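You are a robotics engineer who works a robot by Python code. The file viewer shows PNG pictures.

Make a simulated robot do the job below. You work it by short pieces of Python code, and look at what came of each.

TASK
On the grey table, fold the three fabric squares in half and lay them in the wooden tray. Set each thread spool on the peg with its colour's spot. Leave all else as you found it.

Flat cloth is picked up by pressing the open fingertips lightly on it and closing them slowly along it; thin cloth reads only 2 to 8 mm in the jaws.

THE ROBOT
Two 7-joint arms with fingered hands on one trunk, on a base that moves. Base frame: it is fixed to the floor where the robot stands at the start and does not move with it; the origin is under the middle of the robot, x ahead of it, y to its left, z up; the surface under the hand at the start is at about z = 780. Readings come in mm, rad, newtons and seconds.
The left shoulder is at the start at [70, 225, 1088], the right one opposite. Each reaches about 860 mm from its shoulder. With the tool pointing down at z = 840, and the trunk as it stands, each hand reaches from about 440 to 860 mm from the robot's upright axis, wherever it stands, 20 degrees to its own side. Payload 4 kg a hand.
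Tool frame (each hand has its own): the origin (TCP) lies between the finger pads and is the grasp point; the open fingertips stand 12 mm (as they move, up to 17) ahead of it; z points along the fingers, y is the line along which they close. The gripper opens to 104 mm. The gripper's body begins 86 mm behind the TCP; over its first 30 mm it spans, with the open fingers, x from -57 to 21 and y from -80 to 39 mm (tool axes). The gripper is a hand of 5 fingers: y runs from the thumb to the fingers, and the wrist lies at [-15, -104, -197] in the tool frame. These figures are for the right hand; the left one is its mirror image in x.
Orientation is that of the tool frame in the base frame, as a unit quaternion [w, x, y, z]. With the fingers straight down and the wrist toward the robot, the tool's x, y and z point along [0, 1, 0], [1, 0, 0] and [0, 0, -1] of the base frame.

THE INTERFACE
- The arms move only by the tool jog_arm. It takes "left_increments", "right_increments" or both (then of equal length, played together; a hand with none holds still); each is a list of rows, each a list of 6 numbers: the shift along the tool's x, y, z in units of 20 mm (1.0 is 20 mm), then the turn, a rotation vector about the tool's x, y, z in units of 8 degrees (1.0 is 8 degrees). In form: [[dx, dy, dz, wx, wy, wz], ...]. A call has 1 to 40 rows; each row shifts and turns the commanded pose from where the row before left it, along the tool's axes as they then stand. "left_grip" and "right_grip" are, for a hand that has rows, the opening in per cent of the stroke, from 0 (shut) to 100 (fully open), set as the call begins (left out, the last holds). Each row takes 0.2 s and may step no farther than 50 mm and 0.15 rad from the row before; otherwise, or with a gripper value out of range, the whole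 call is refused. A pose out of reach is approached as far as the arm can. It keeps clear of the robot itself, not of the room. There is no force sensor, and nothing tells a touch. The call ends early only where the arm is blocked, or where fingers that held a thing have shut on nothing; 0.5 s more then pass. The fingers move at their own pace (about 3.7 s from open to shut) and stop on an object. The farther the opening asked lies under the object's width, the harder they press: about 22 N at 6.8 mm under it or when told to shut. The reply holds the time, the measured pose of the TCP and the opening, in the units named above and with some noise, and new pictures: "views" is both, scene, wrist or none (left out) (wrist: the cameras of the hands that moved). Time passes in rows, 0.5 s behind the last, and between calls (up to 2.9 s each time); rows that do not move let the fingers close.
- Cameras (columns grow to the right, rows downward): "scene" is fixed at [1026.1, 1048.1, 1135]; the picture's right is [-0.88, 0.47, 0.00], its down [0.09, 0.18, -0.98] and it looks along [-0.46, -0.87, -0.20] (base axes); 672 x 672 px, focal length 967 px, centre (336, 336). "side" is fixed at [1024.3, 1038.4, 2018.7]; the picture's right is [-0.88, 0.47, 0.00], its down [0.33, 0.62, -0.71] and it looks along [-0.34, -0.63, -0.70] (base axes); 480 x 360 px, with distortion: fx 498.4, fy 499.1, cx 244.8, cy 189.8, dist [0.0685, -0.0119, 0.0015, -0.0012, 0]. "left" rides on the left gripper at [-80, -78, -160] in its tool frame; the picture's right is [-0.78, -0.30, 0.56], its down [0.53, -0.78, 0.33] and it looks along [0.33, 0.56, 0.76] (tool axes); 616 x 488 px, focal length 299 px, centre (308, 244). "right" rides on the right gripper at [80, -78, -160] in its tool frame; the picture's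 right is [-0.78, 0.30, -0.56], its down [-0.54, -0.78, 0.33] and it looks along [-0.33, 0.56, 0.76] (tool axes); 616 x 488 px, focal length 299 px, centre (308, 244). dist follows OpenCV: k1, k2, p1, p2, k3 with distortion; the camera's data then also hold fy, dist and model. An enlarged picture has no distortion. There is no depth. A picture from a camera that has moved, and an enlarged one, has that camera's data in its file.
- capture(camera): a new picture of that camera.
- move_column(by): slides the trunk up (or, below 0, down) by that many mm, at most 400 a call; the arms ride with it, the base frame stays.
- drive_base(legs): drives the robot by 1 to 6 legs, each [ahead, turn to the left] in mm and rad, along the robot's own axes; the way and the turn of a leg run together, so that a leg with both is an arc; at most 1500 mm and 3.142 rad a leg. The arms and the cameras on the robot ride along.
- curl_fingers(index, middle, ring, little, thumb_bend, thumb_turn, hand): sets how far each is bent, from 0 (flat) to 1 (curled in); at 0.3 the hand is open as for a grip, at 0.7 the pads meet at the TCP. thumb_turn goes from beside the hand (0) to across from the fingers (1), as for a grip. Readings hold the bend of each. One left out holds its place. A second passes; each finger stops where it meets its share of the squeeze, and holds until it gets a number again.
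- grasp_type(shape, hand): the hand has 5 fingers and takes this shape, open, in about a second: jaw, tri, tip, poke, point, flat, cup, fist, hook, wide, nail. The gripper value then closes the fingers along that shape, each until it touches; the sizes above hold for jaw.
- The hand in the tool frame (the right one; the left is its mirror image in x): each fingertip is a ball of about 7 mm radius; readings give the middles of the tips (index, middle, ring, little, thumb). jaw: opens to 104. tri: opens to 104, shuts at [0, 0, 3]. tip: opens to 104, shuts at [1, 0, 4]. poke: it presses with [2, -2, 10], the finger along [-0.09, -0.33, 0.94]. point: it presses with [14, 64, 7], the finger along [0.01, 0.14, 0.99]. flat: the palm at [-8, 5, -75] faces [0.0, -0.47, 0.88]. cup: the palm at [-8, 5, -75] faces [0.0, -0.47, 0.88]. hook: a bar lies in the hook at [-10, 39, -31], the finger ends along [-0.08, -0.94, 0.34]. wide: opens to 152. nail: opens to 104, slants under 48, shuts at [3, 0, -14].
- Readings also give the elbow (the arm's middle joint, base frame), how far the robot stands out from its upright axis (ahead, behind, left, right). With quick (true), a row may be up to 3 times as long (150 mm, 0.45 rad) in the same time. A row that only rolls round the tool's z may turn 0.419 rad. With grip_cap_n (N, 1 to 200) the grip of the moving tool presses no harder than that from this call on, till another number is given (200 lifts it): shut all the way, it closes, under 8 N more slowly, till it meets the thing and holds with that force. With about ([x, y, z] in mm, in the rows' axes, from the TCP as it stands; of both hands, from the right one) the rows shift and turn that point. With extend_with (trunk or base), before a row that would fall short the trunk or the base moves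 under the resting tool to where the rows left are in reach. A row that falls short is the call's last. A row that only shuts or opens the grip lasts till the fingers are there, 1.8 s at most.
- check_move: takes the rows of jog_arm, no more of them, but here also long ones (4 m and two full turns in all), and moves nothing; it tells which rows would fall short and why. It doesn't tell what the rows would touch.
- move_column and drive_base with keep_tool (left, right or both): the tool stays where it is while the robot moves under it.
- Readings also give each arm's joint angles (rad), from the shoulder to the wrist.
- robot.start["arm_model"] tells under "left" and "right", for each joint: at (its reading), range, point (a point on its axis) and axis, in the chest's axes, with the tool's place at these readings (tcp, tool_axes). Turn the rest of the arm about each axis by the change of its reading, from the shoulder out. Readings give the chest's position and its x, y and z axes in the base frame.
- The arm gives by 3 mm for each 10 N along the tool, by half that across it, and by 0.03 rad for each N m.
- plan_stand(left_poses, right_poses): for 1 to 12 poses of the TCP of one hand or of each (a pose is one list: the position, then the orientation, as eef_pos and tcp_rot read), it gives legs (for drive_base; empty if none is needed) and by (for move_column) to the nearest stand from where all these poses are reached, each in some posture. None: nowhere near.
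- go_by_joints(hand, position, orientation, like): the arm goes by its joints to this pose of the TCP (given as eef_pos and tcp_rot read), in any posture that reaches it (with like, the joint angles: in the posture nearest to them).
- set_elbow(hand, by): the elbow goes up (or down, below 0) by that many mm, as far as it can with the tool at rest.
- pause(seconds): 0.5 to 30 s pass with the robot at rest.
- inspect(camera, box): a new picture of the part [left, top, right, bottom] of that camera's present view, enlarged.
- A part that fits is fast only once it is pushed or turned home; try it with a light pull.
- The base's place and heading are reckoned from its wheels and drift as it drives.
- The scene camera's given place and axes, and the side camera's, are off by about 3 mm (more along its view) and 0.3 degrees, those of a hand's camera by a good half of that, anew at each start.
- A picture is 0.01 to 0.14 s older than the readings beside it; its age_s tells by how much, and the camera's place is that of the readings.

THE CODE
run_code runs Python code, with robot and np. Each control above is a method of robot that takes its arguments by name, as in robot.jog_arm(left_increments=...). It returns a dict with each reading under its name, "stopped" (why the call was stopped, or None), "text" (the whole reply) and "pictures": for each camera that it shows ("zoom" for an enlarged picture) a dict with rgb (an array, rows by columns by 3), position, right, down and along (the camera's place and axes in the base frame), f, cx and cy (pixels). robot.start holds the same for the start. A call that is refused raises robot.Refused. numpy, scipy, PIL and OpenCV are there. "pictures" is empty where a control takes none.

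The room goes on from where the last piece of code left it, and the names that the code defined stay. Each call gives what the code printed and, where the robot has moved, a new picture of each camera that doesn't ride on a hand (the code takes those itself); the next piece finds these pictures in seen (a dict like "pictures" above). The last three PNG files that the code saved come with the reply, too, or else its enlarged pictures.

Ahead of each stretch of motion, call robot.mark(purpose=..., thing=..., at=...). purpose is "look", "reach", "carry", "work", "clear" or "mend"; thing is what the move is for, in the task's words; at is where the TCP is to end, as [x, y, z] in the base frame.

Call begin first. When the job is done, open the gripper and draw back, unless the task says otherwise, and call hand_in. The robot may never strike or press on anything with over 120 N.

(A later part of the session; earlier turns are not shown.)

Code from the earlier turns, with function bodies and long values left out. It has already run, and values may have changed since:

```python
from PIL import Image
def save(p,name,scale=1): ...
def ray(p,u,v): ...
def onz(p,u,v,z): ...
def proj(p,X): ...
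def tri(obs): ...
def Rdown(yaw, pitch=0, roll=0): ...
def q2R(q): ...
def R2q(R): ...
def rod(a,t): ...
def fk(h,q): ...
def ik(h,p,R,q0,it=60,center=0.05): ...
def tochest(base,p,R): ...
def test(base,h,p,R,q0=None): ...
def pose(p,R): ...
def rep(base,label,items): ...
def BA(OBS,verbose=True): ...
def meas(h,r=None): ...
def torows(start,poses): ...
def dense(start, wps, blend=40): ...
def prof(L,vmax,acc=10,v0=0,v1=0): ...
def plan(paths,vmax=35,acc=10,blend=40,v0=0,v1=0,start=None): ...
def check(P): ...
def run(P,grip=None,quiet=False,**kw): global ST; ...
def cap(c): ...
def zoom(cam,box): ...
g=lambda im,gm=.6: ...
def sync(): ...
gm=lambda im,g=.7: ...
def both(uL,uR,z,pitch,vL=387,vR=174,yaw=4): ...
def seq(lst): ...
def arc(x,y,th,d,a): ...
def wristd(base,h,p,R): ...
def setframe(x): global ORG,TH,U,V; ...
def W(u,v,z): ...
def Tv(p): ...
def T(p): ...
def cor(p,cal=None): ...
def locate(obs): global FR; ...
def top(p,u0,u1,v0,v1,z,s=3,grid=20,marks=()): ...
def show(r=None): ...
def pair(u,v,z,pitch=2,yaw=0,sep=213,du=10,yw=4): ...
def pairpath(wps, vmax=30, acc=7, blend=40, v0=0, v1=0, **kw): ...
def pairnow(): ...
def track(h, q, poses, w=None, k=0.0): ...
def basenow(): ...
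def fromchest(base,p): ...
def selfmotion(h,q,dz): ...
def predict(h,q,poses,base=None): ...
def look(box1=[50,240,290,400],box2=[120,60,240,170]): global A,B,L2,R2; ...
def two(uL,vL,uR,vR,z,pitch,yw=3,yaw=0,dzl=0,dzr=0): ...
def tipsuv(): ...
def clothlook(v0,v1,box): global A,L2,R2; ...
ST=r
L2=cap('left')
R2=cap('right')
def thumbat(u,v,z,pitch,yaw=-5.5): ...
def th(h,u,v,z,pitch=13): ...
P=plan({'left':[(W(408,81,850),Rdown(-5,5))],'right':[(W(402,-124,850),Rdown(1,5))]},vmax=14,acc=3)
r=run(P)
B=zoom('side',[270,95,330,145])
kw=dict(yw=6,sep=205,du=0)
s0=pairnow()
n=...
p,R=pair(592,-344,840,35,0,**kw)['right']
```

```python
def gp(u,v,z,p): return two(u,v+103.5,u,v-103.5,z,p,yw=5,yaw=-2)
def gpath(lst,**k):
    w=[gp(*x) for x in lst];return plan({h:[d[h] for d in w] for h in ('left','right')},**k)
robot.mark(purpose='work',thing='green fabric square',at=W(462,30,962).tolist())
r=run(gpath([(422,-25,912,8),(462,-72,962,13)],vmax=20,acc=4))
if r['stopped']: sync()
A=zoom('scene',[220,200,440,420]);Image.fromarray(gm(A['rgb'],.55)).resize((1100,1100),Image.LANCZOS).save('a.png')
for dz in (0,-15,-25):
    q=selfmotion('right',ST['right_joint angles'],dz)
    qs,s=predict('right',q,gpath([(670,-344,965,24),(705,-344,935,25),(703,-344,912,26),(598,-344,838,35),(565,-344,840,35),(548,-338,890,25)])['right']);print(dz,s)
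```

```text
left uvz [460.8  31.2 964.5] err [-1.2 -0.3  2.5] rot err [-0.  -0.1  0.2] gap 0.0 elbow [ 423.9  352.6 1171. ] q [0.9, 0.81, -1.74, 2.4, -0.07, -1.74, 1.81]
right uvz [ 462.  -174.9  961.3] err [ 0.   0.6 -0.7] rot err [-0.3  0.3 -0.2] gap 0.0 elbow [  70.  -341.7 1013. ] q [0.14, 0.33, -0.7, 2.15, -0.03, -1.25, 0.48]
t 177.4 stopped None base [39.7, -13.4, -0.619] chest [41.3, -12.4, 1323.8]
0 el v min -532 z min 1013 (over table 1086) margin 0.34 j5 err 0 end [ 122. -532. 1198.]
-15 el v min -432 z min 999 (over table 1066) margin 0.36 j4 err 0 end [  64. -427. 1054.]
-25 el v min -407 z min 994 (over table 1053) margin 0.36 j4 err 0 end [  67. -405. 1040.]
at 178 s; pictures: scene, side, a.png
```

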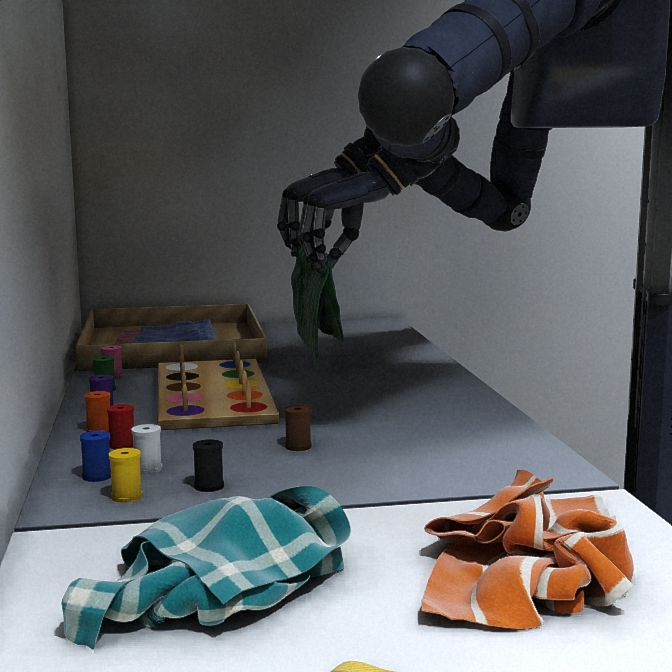

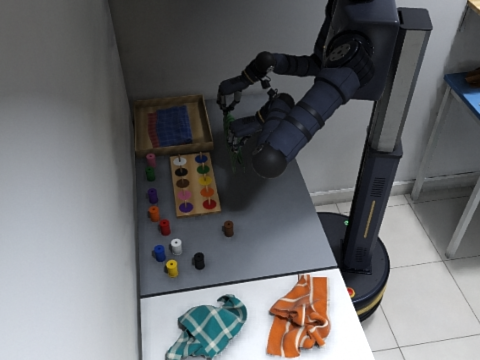

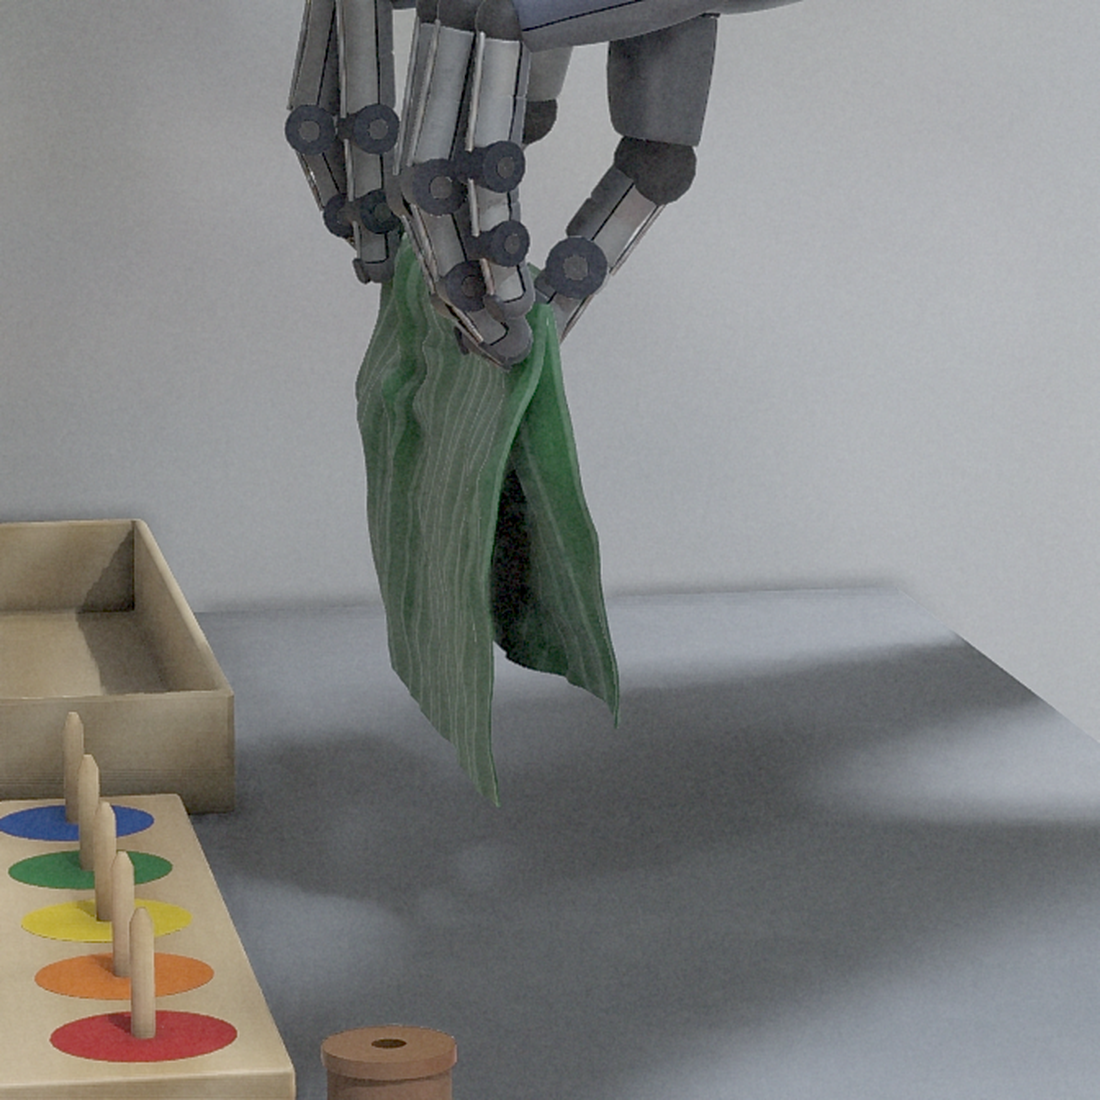

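```python
robot.mark(purpose='carry',thing='green fabric square',at=W(598,-240,838).tolist())
r=robot.set_elbow(hand='right',by=-20);ST=r;show()
qs,s=predict('right',ST['right_joint angles'],gpath([(670,-344,967,24),(712,-344,935,25),(710,-344,912,26),(598,-344,838,35),(565,-344,840,35),(548,-338,890,25)])['right']);print(s,'j6',qs[:,5].max())
if float(s.split()[3])>-445:
    P=gpath([(540,-300,968,20),(690,-344,966,24),(716,-344,935,25)],vmax=26,acc=6,blend=60)
    qs,s=predict('right',ST['right_joint angles'],P['right']);print(s)
    if float(s.split()[3])>-445:
        r=run(P)
        if r['stopped']: sync()
        look()
```

```text
left uvz [461.2  31.1 964.4] err [-0.8 -0.4  2.4] rot err [-0.  -0.1  0.2] gap 0.0 elbow [ 423.9  352.6 1171. ] q [0.9, 0.81, -1.75, 2.4, -0.07, -1.74, 1.81]
right uvz [ 462.6 -175.4  961.7] err [ 0.6  0.1 -0.3] rot err [-0.4 -0.1 -0.2] gap 0.0 elbow [  50.6 -284.9  997. ] q [0.02, 0.17, -0.55, 2.16, -0.06, -1.23, 0.26]
t 179.3 stopped None base [39.7, -13.4, -0.619] chest [41.5, -12.9, 1323.9]
el v min -426 z min 998 (over table 1060) margin 0.36 j4 err 0 end [  65. -421. 1051.] j6 -0.26395055517061766
el v min -421 z min 997 (over table 1070) margin 0.35 j4 err 0 end [ 241. -393. 1110.]
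left uvz [ 716.  -239.9  937.1] err [0.  0.6 2.1] rot err [-0.   0.1  0.2] gap 0.0 elbow [ 443.3   74.1 1170. ] q [1.09, -0.04, -1.59, 0.88, 0.02, -1.09, 1.67]
right uvz [ 715.7 -447.9  936.4] err [-0.3 -0.4  1.4] rot err [-0.3 -0.  -0.2] gap 0.0 elbow [ 240.2 -393.9 1112. ] q [0.78, 0.31, -0.45, 0.8, 1.05, -0.48, -0.61]
t 184.1 stopped None base [39.7, -13.4, -0.619] chest [41.5, -12.7, 1323.5]
at 185 s; pictures: scene, side, a.png, b.png, c.png
```

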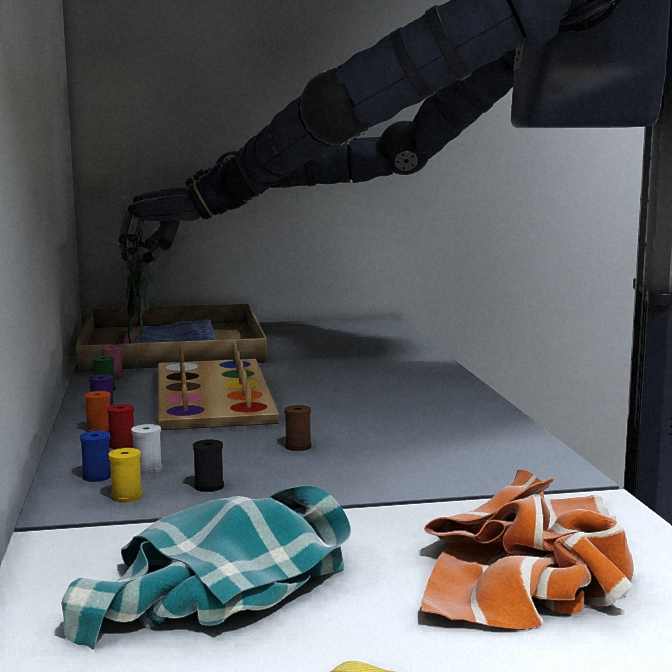

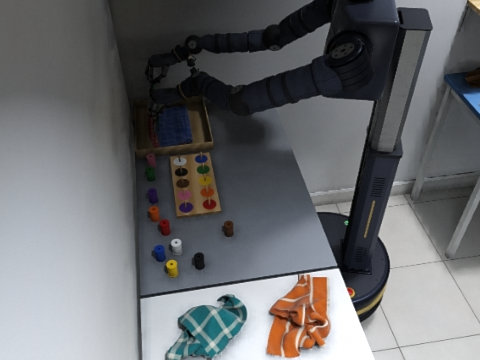

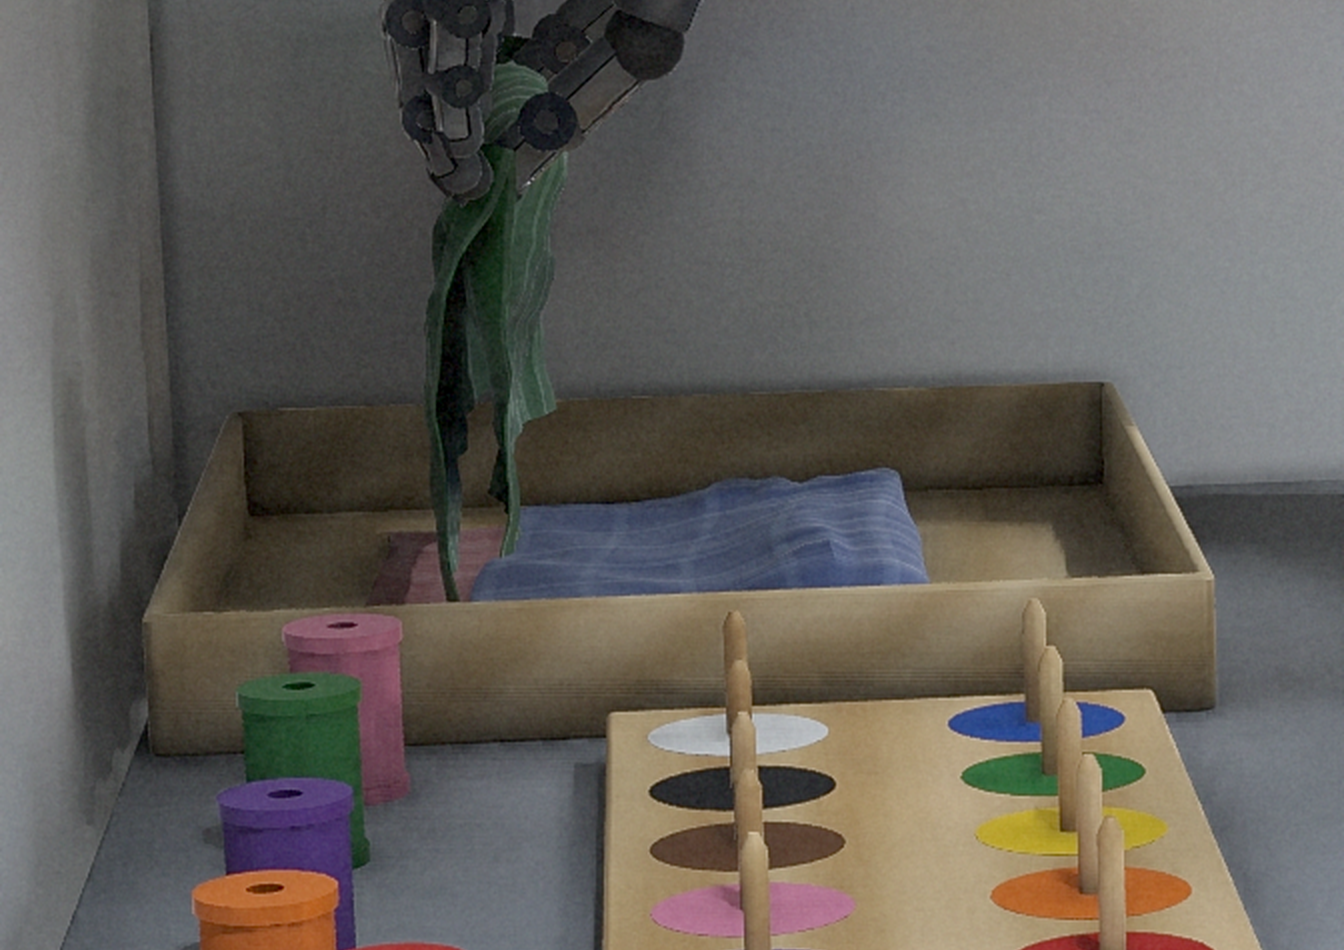

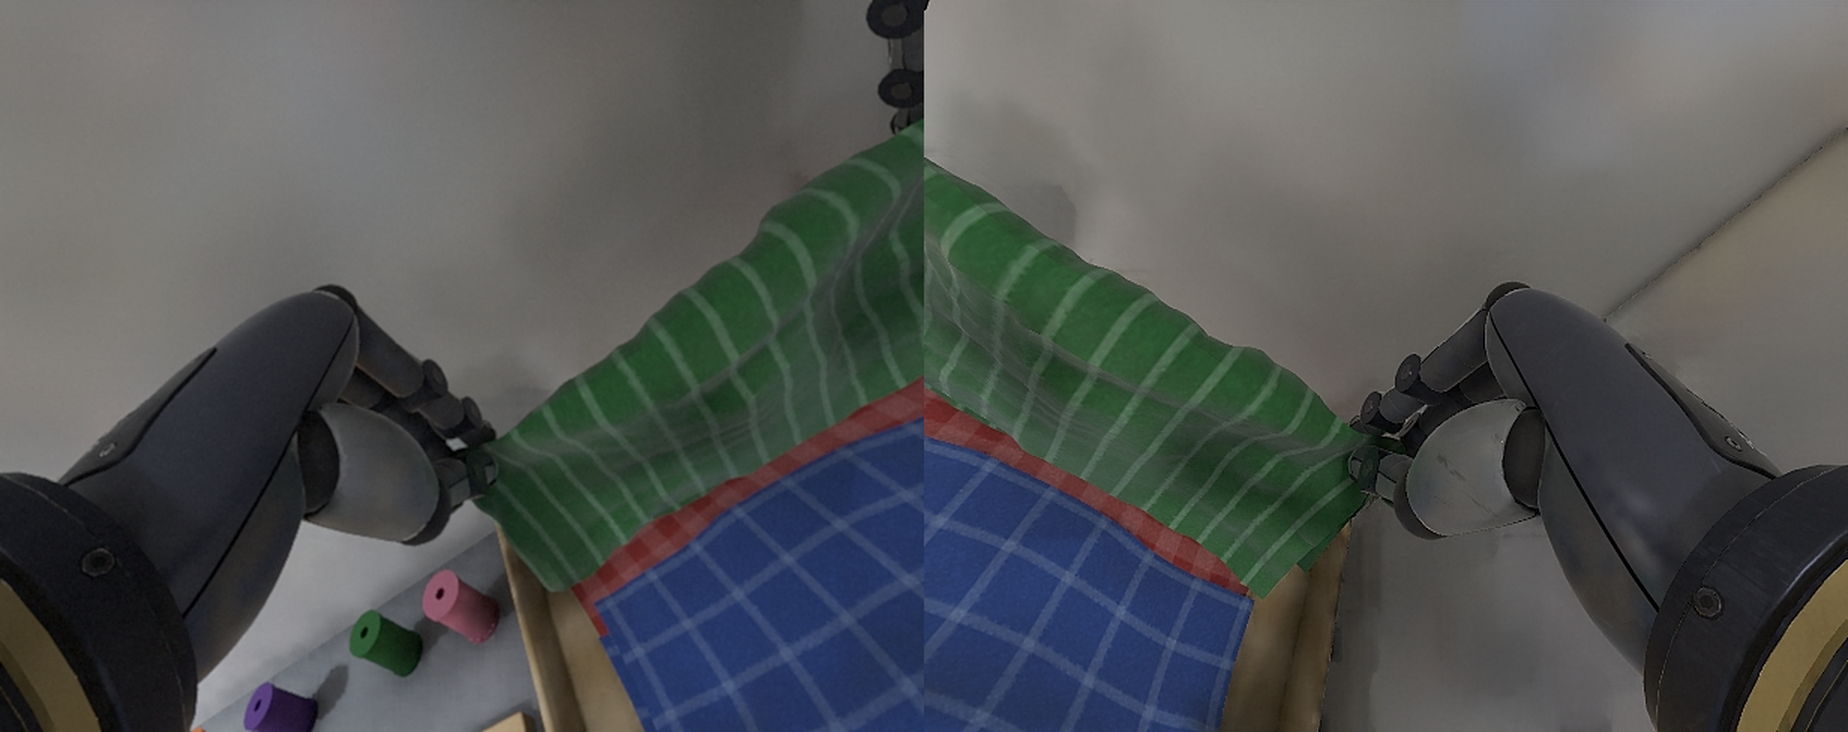

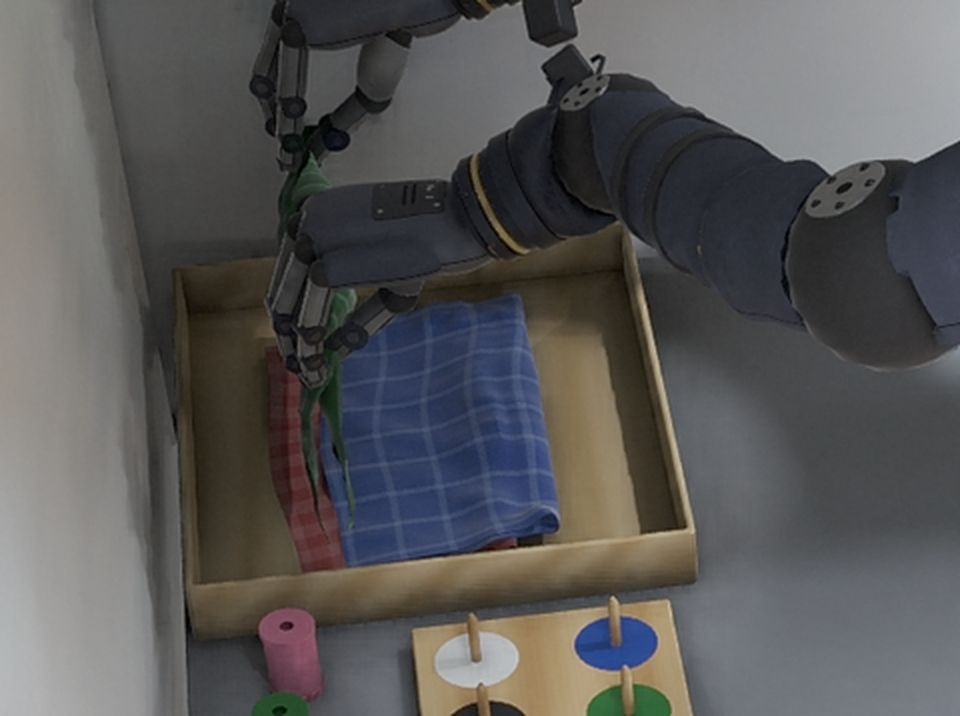

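```python
import inspect as _i
show()
```

```text
left uvz [ 716.  -239.9  937.1] err [0.  0.6 2.1] rot err [-0.   0.1  0.2] gap 0.0 elbow [ 443.3   74.1 1170. ] q [1.09, -0.04, -1.59, 0.88, 0.02, -1.09, 1.67]
right uvz [ 715.7 -447.9  936.4] err [-0.3 -0.4  1.4] rot err [-0.3 -0.  -0.2] gap 0.0 elbow [ 240.2 -393.9 1112. ] q [0.78, 0.31, -0.45, 0.8, 1.05, -0.48, -0.61]
t 184.1 stopped None base [39.7, -13.4, -0.619] chest [41.5, -12.7, 1323.5]
at 185 s; pictures: none, as the robot has not moved
```

```python
P=gpath([(712,-344,908,26),(670,-344,892,29),(632,-344,868,32),(600,-344,838,35)],blend=14,vmax=14,acc=4)
print(len(P['left']))
for h in ('left','right'):
    print(h,predict(h,np.array(ST[h+'_joint angles']),P[h])[1])
print(check(P))
look()
```

```text
15
left el v min 64 z min 1099 (over table 1099) margin 0.28 j2 err 0 end [ 386.   64. 1099.]
right el v min -398 z min 1033 (over table 1060) margin 0.69 j2 err 0 end [ 124. -373. 1033.]
every row is in reach
left fingertips at the last pose, as now bent (base frame): [[501.0, -421.0, 838.0], [503.0, -402.0, 836.0], [509.0, -388.0, 840.0], [511.0, -373.0, 851.0], [492.0, -411.0, 833.0]]
right fingertips at the last pose, as now bent (base frame): [[442.0, -605.0, 837.0], [431.0, -623.0, 836.0], [426.0, -638.0, 839.0], [417.0, -651.0, 850.0], [428.0, -609.0, 832.0]]
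at 185 s; pictures: scene, side, a.png, b.png, c.png
```

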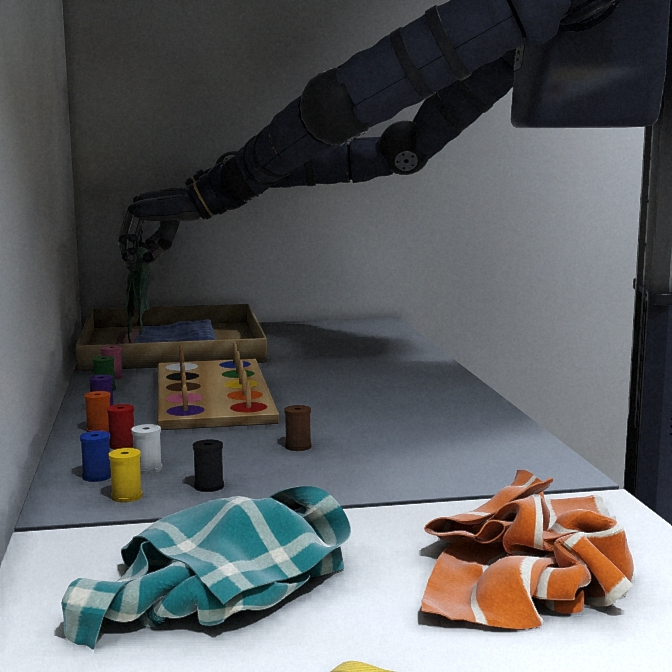

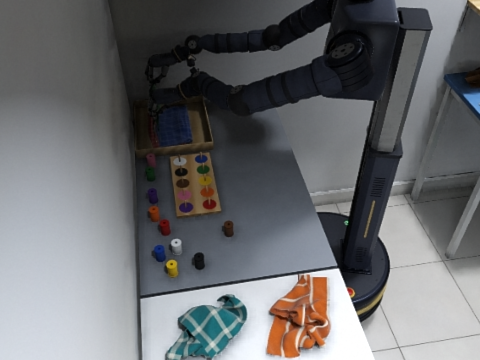

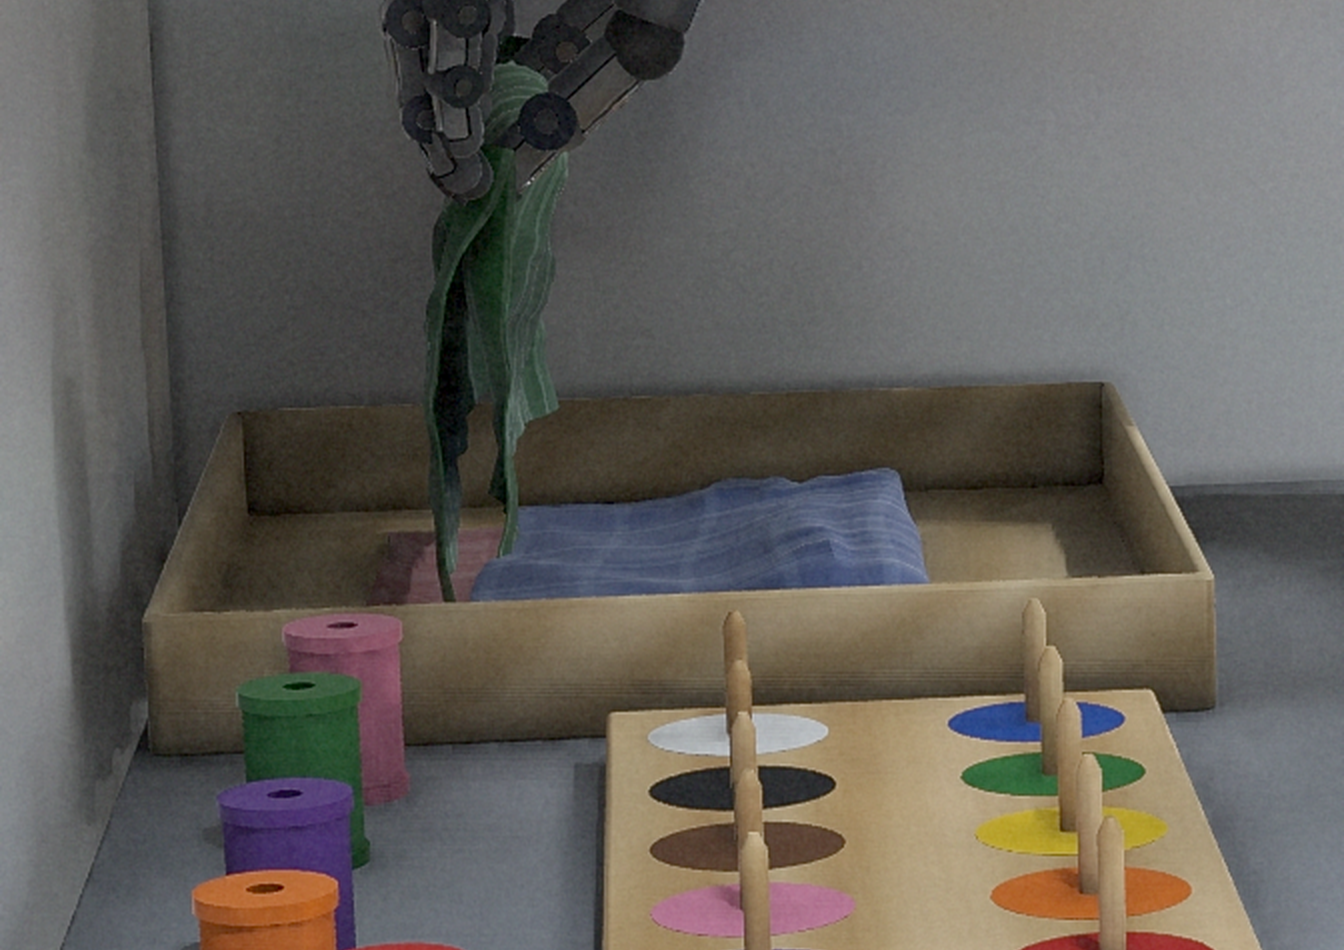

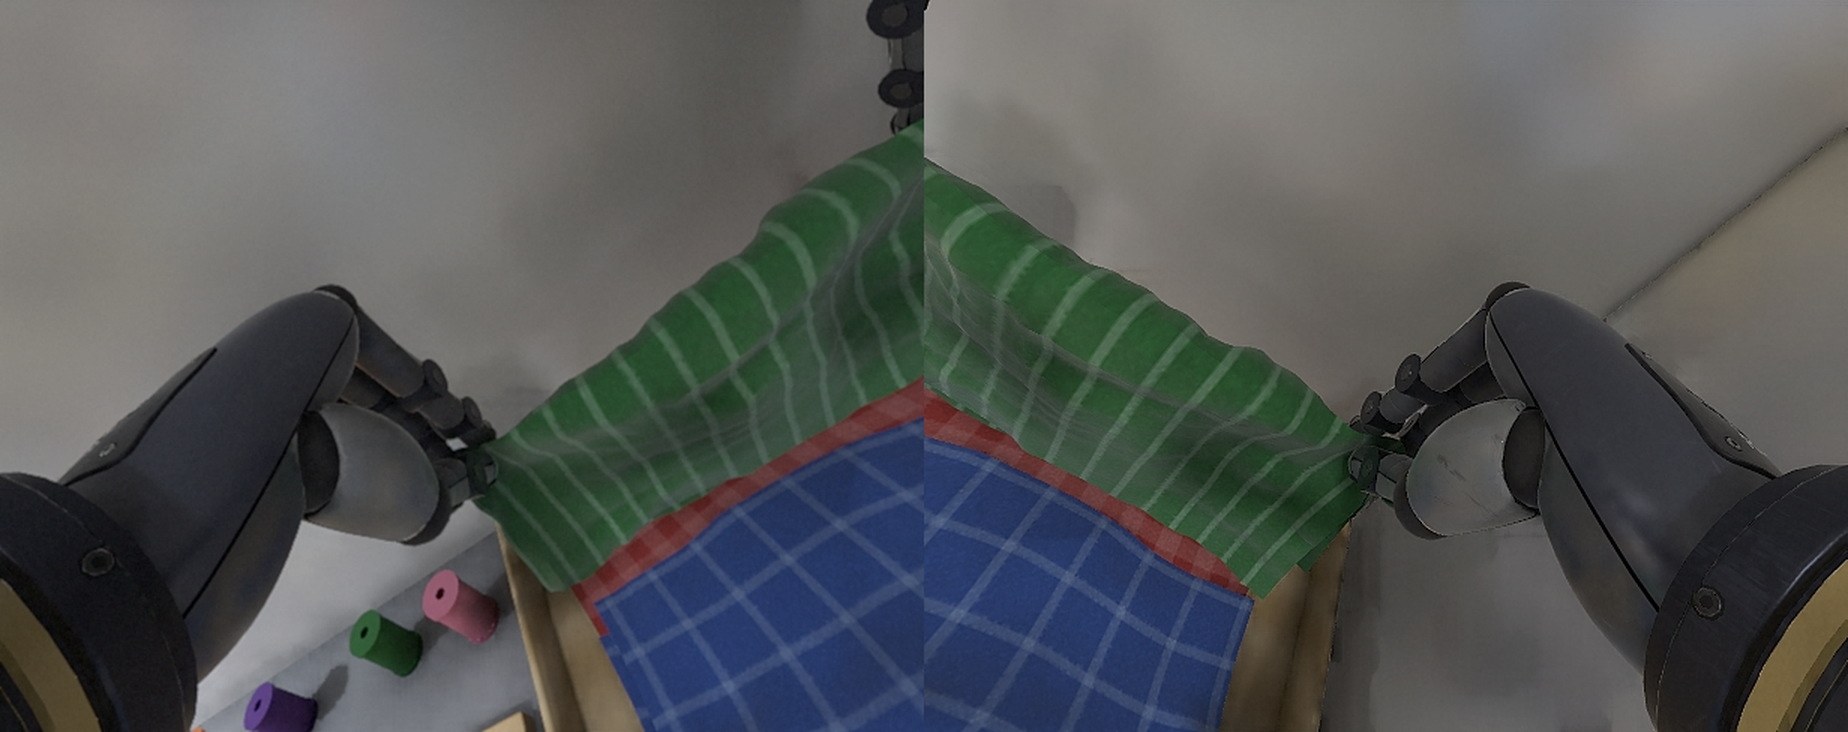

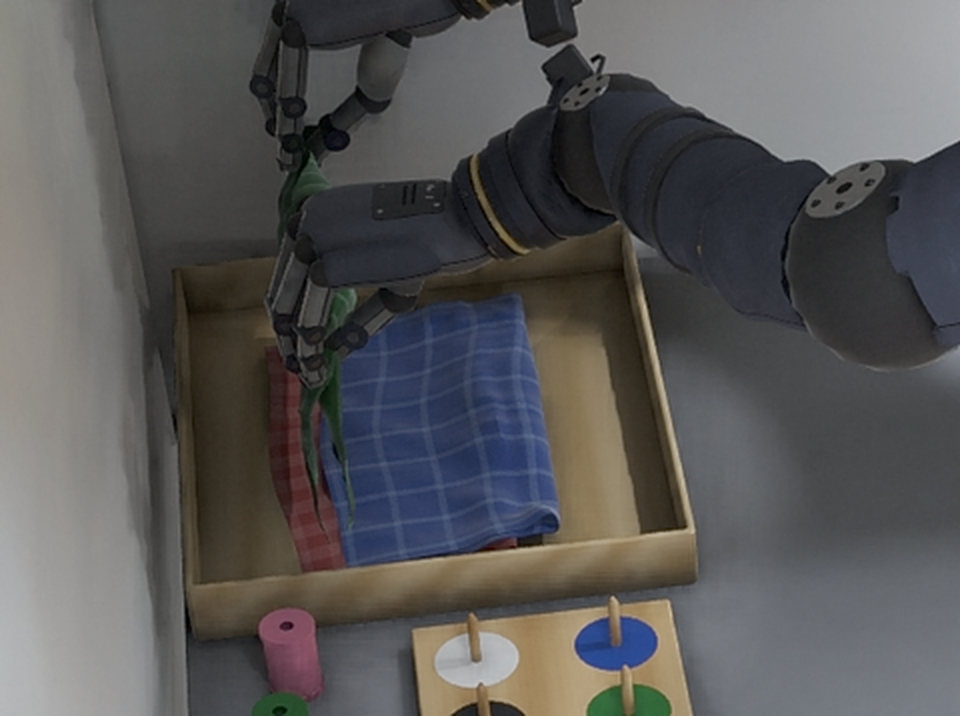

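```python
robot.mark(purpose='carry',thing='green fabric square',at=W(600,-344,838).round().tolist())
r=run(P)
look()
```

```text
left uvz [ 600.7 -240.1  840. ] err [0.7 0.4 2. ] rot err [ 0.3 -0.   0.2] gap 0.0 elbow [ 373.1   70.3 1088. ] q [0.77, -0.12, -1.66, 0.88, -0.47, -1.28, 1.95]
right uvz [ 599.3 -448.5  838.5] err [-0.7 -1.   0.5] rot err [-0.1  0.3 -0.3] gap 0.0 elbow [ 122.5 -371.  1033. ] q [0.32, 0.34, -0.19, 1.03, 1.69, -0.36, -1.41]
t 188.1 stopped None base [39.7, -13.4, -0.619] chest [41.5, -12.8, 1323.5]
at 188 s; pictures: scene, side, a.png, b.png, c.png
```

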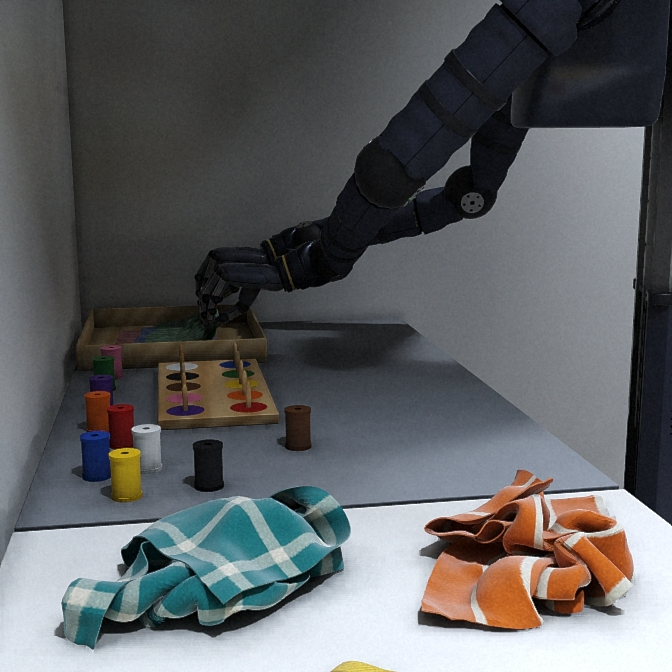

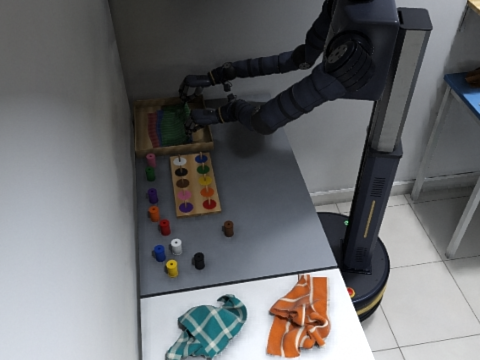

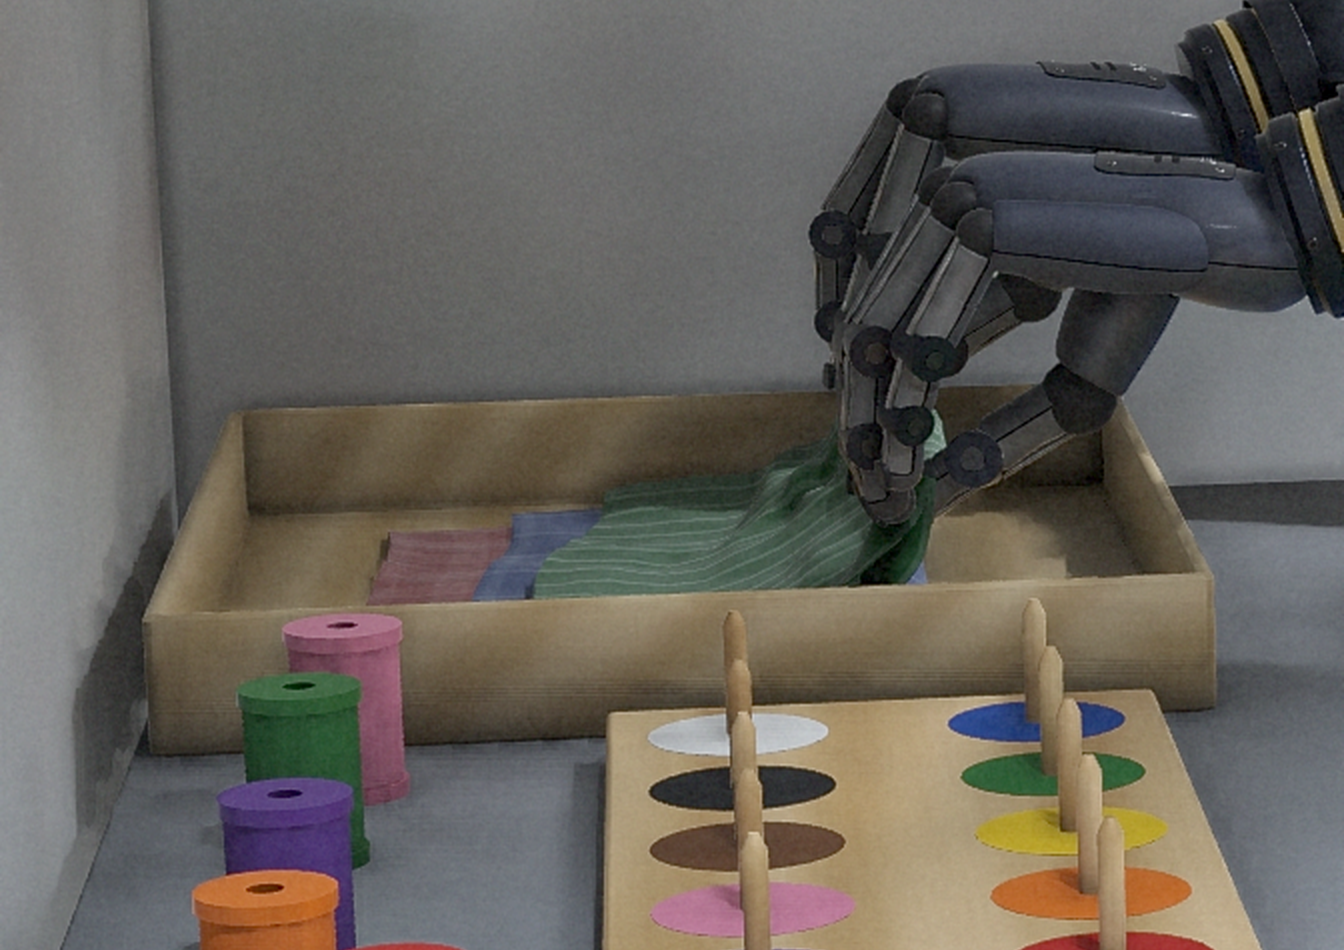

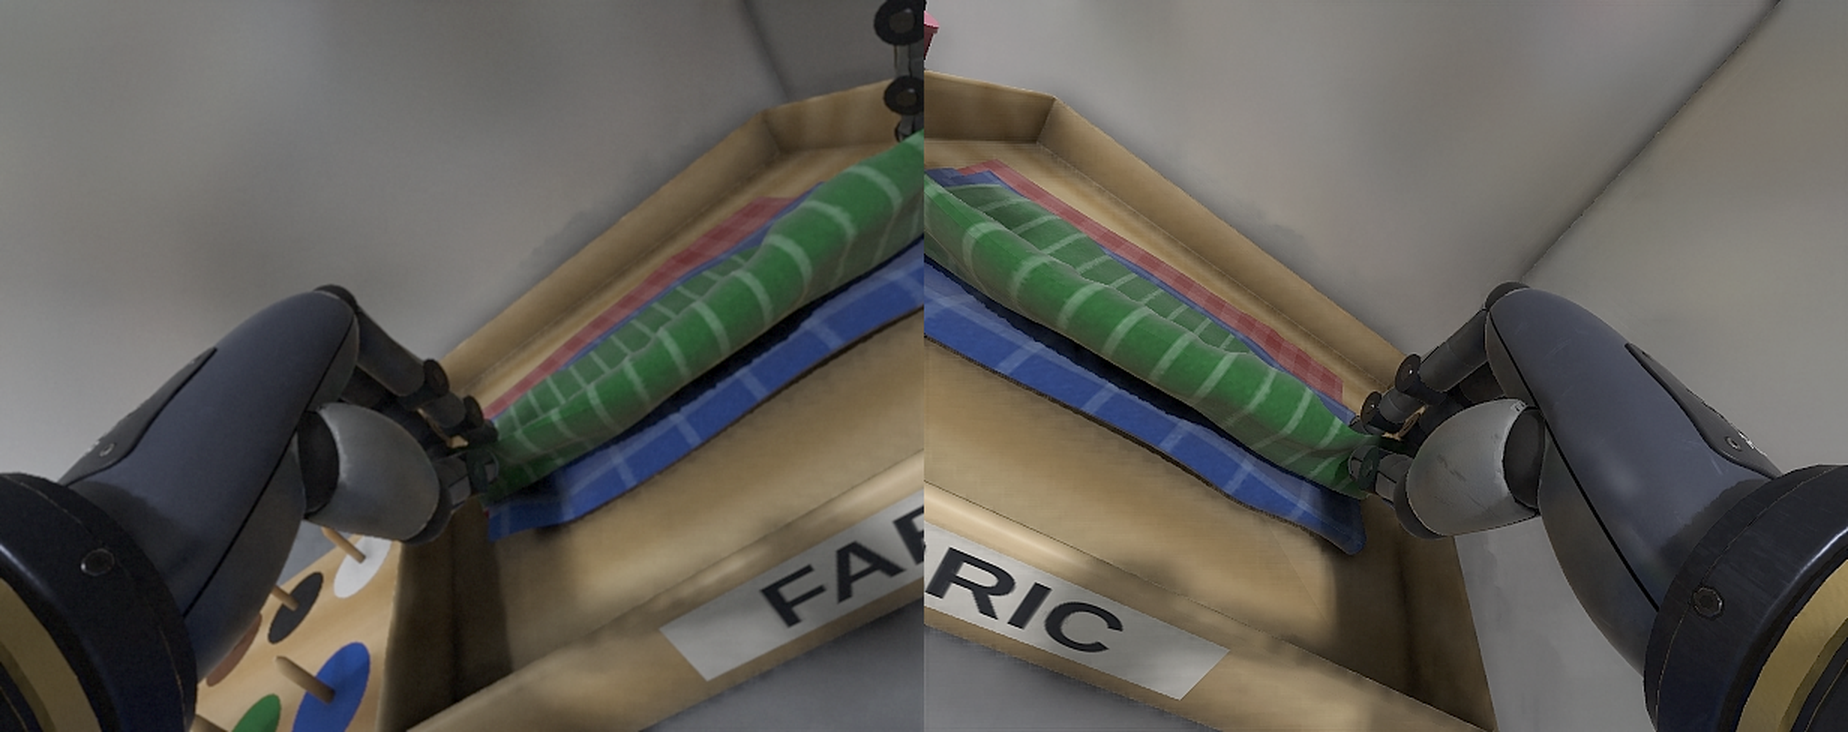

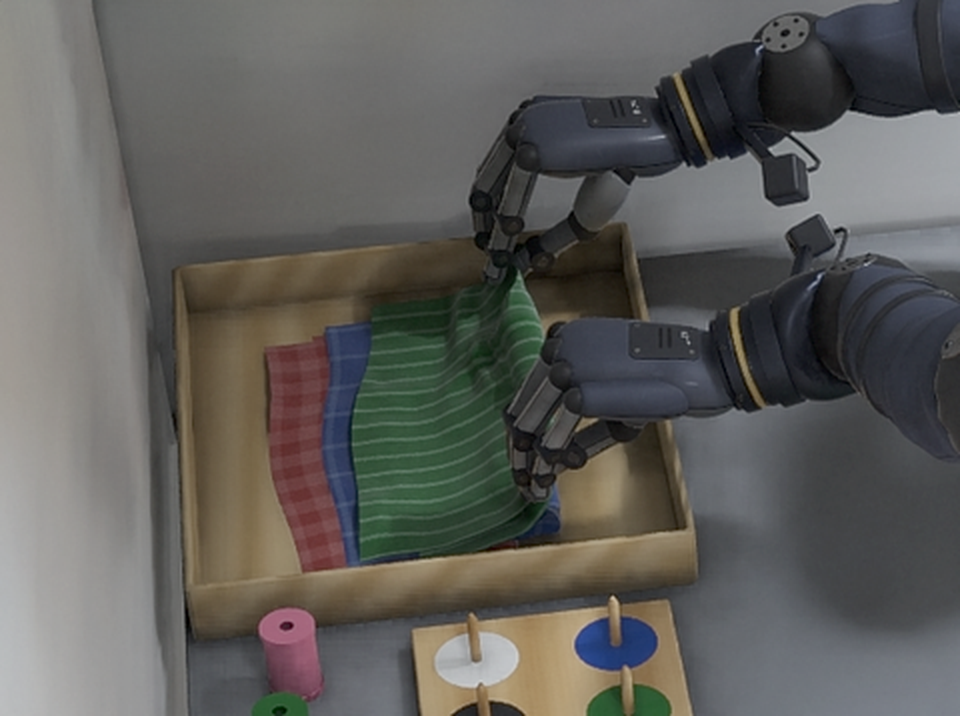

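```python
P=gpath([(565,-344,840,35),(548,-338,890,25)],blend=12,vmax=10,acc=3)
for h in ('left','right'):
    print(h,predict(h,np.array(ST[h+'_joint angles']),P[h])[1])
robot.mark(purpose='clear',thing='green fabric square',at=W(548,-338,890).round().tolist())
r=run(P,grip={'left':28,'right':28})
look()
```

```text
left el v min 71 z min 1079 (over table 1079) margin 0.29 j2 err 0 end [ 397.  105. 1091.]
right el v min -420 z min 1029 (over table 0) margin 0.73 j2 err 0 end [  65. -415. 1046.]
left uvz [ 548.5 -234.4  891.6] err [0.5 0.1 1.6] rot err [-0.2 -0.3  0.1] gap 28.4 elbow [ 384.5  106.6 1082. ] q [0.74, -0.0, -1.5, 1.32, -0.35, -1.48, 1.68]
right uvz [ 547.3 -442.2  890.3] err [-0.7 -0.7  0.3] rot err [-0.3 -0.1 -0.1] gap 29.6 elbow [  64.2 -415.  1048. ] q [0.2, 0.54, -0.26, 1.48, 0.9, -0.49, -0.39]
t 190.7 stopped None base [39.7, -13.4, -0.619] chest [41.2, -12.7, 1323.9]
at 191 s; pictures: scene, side, a.png, b.png, c.png
```

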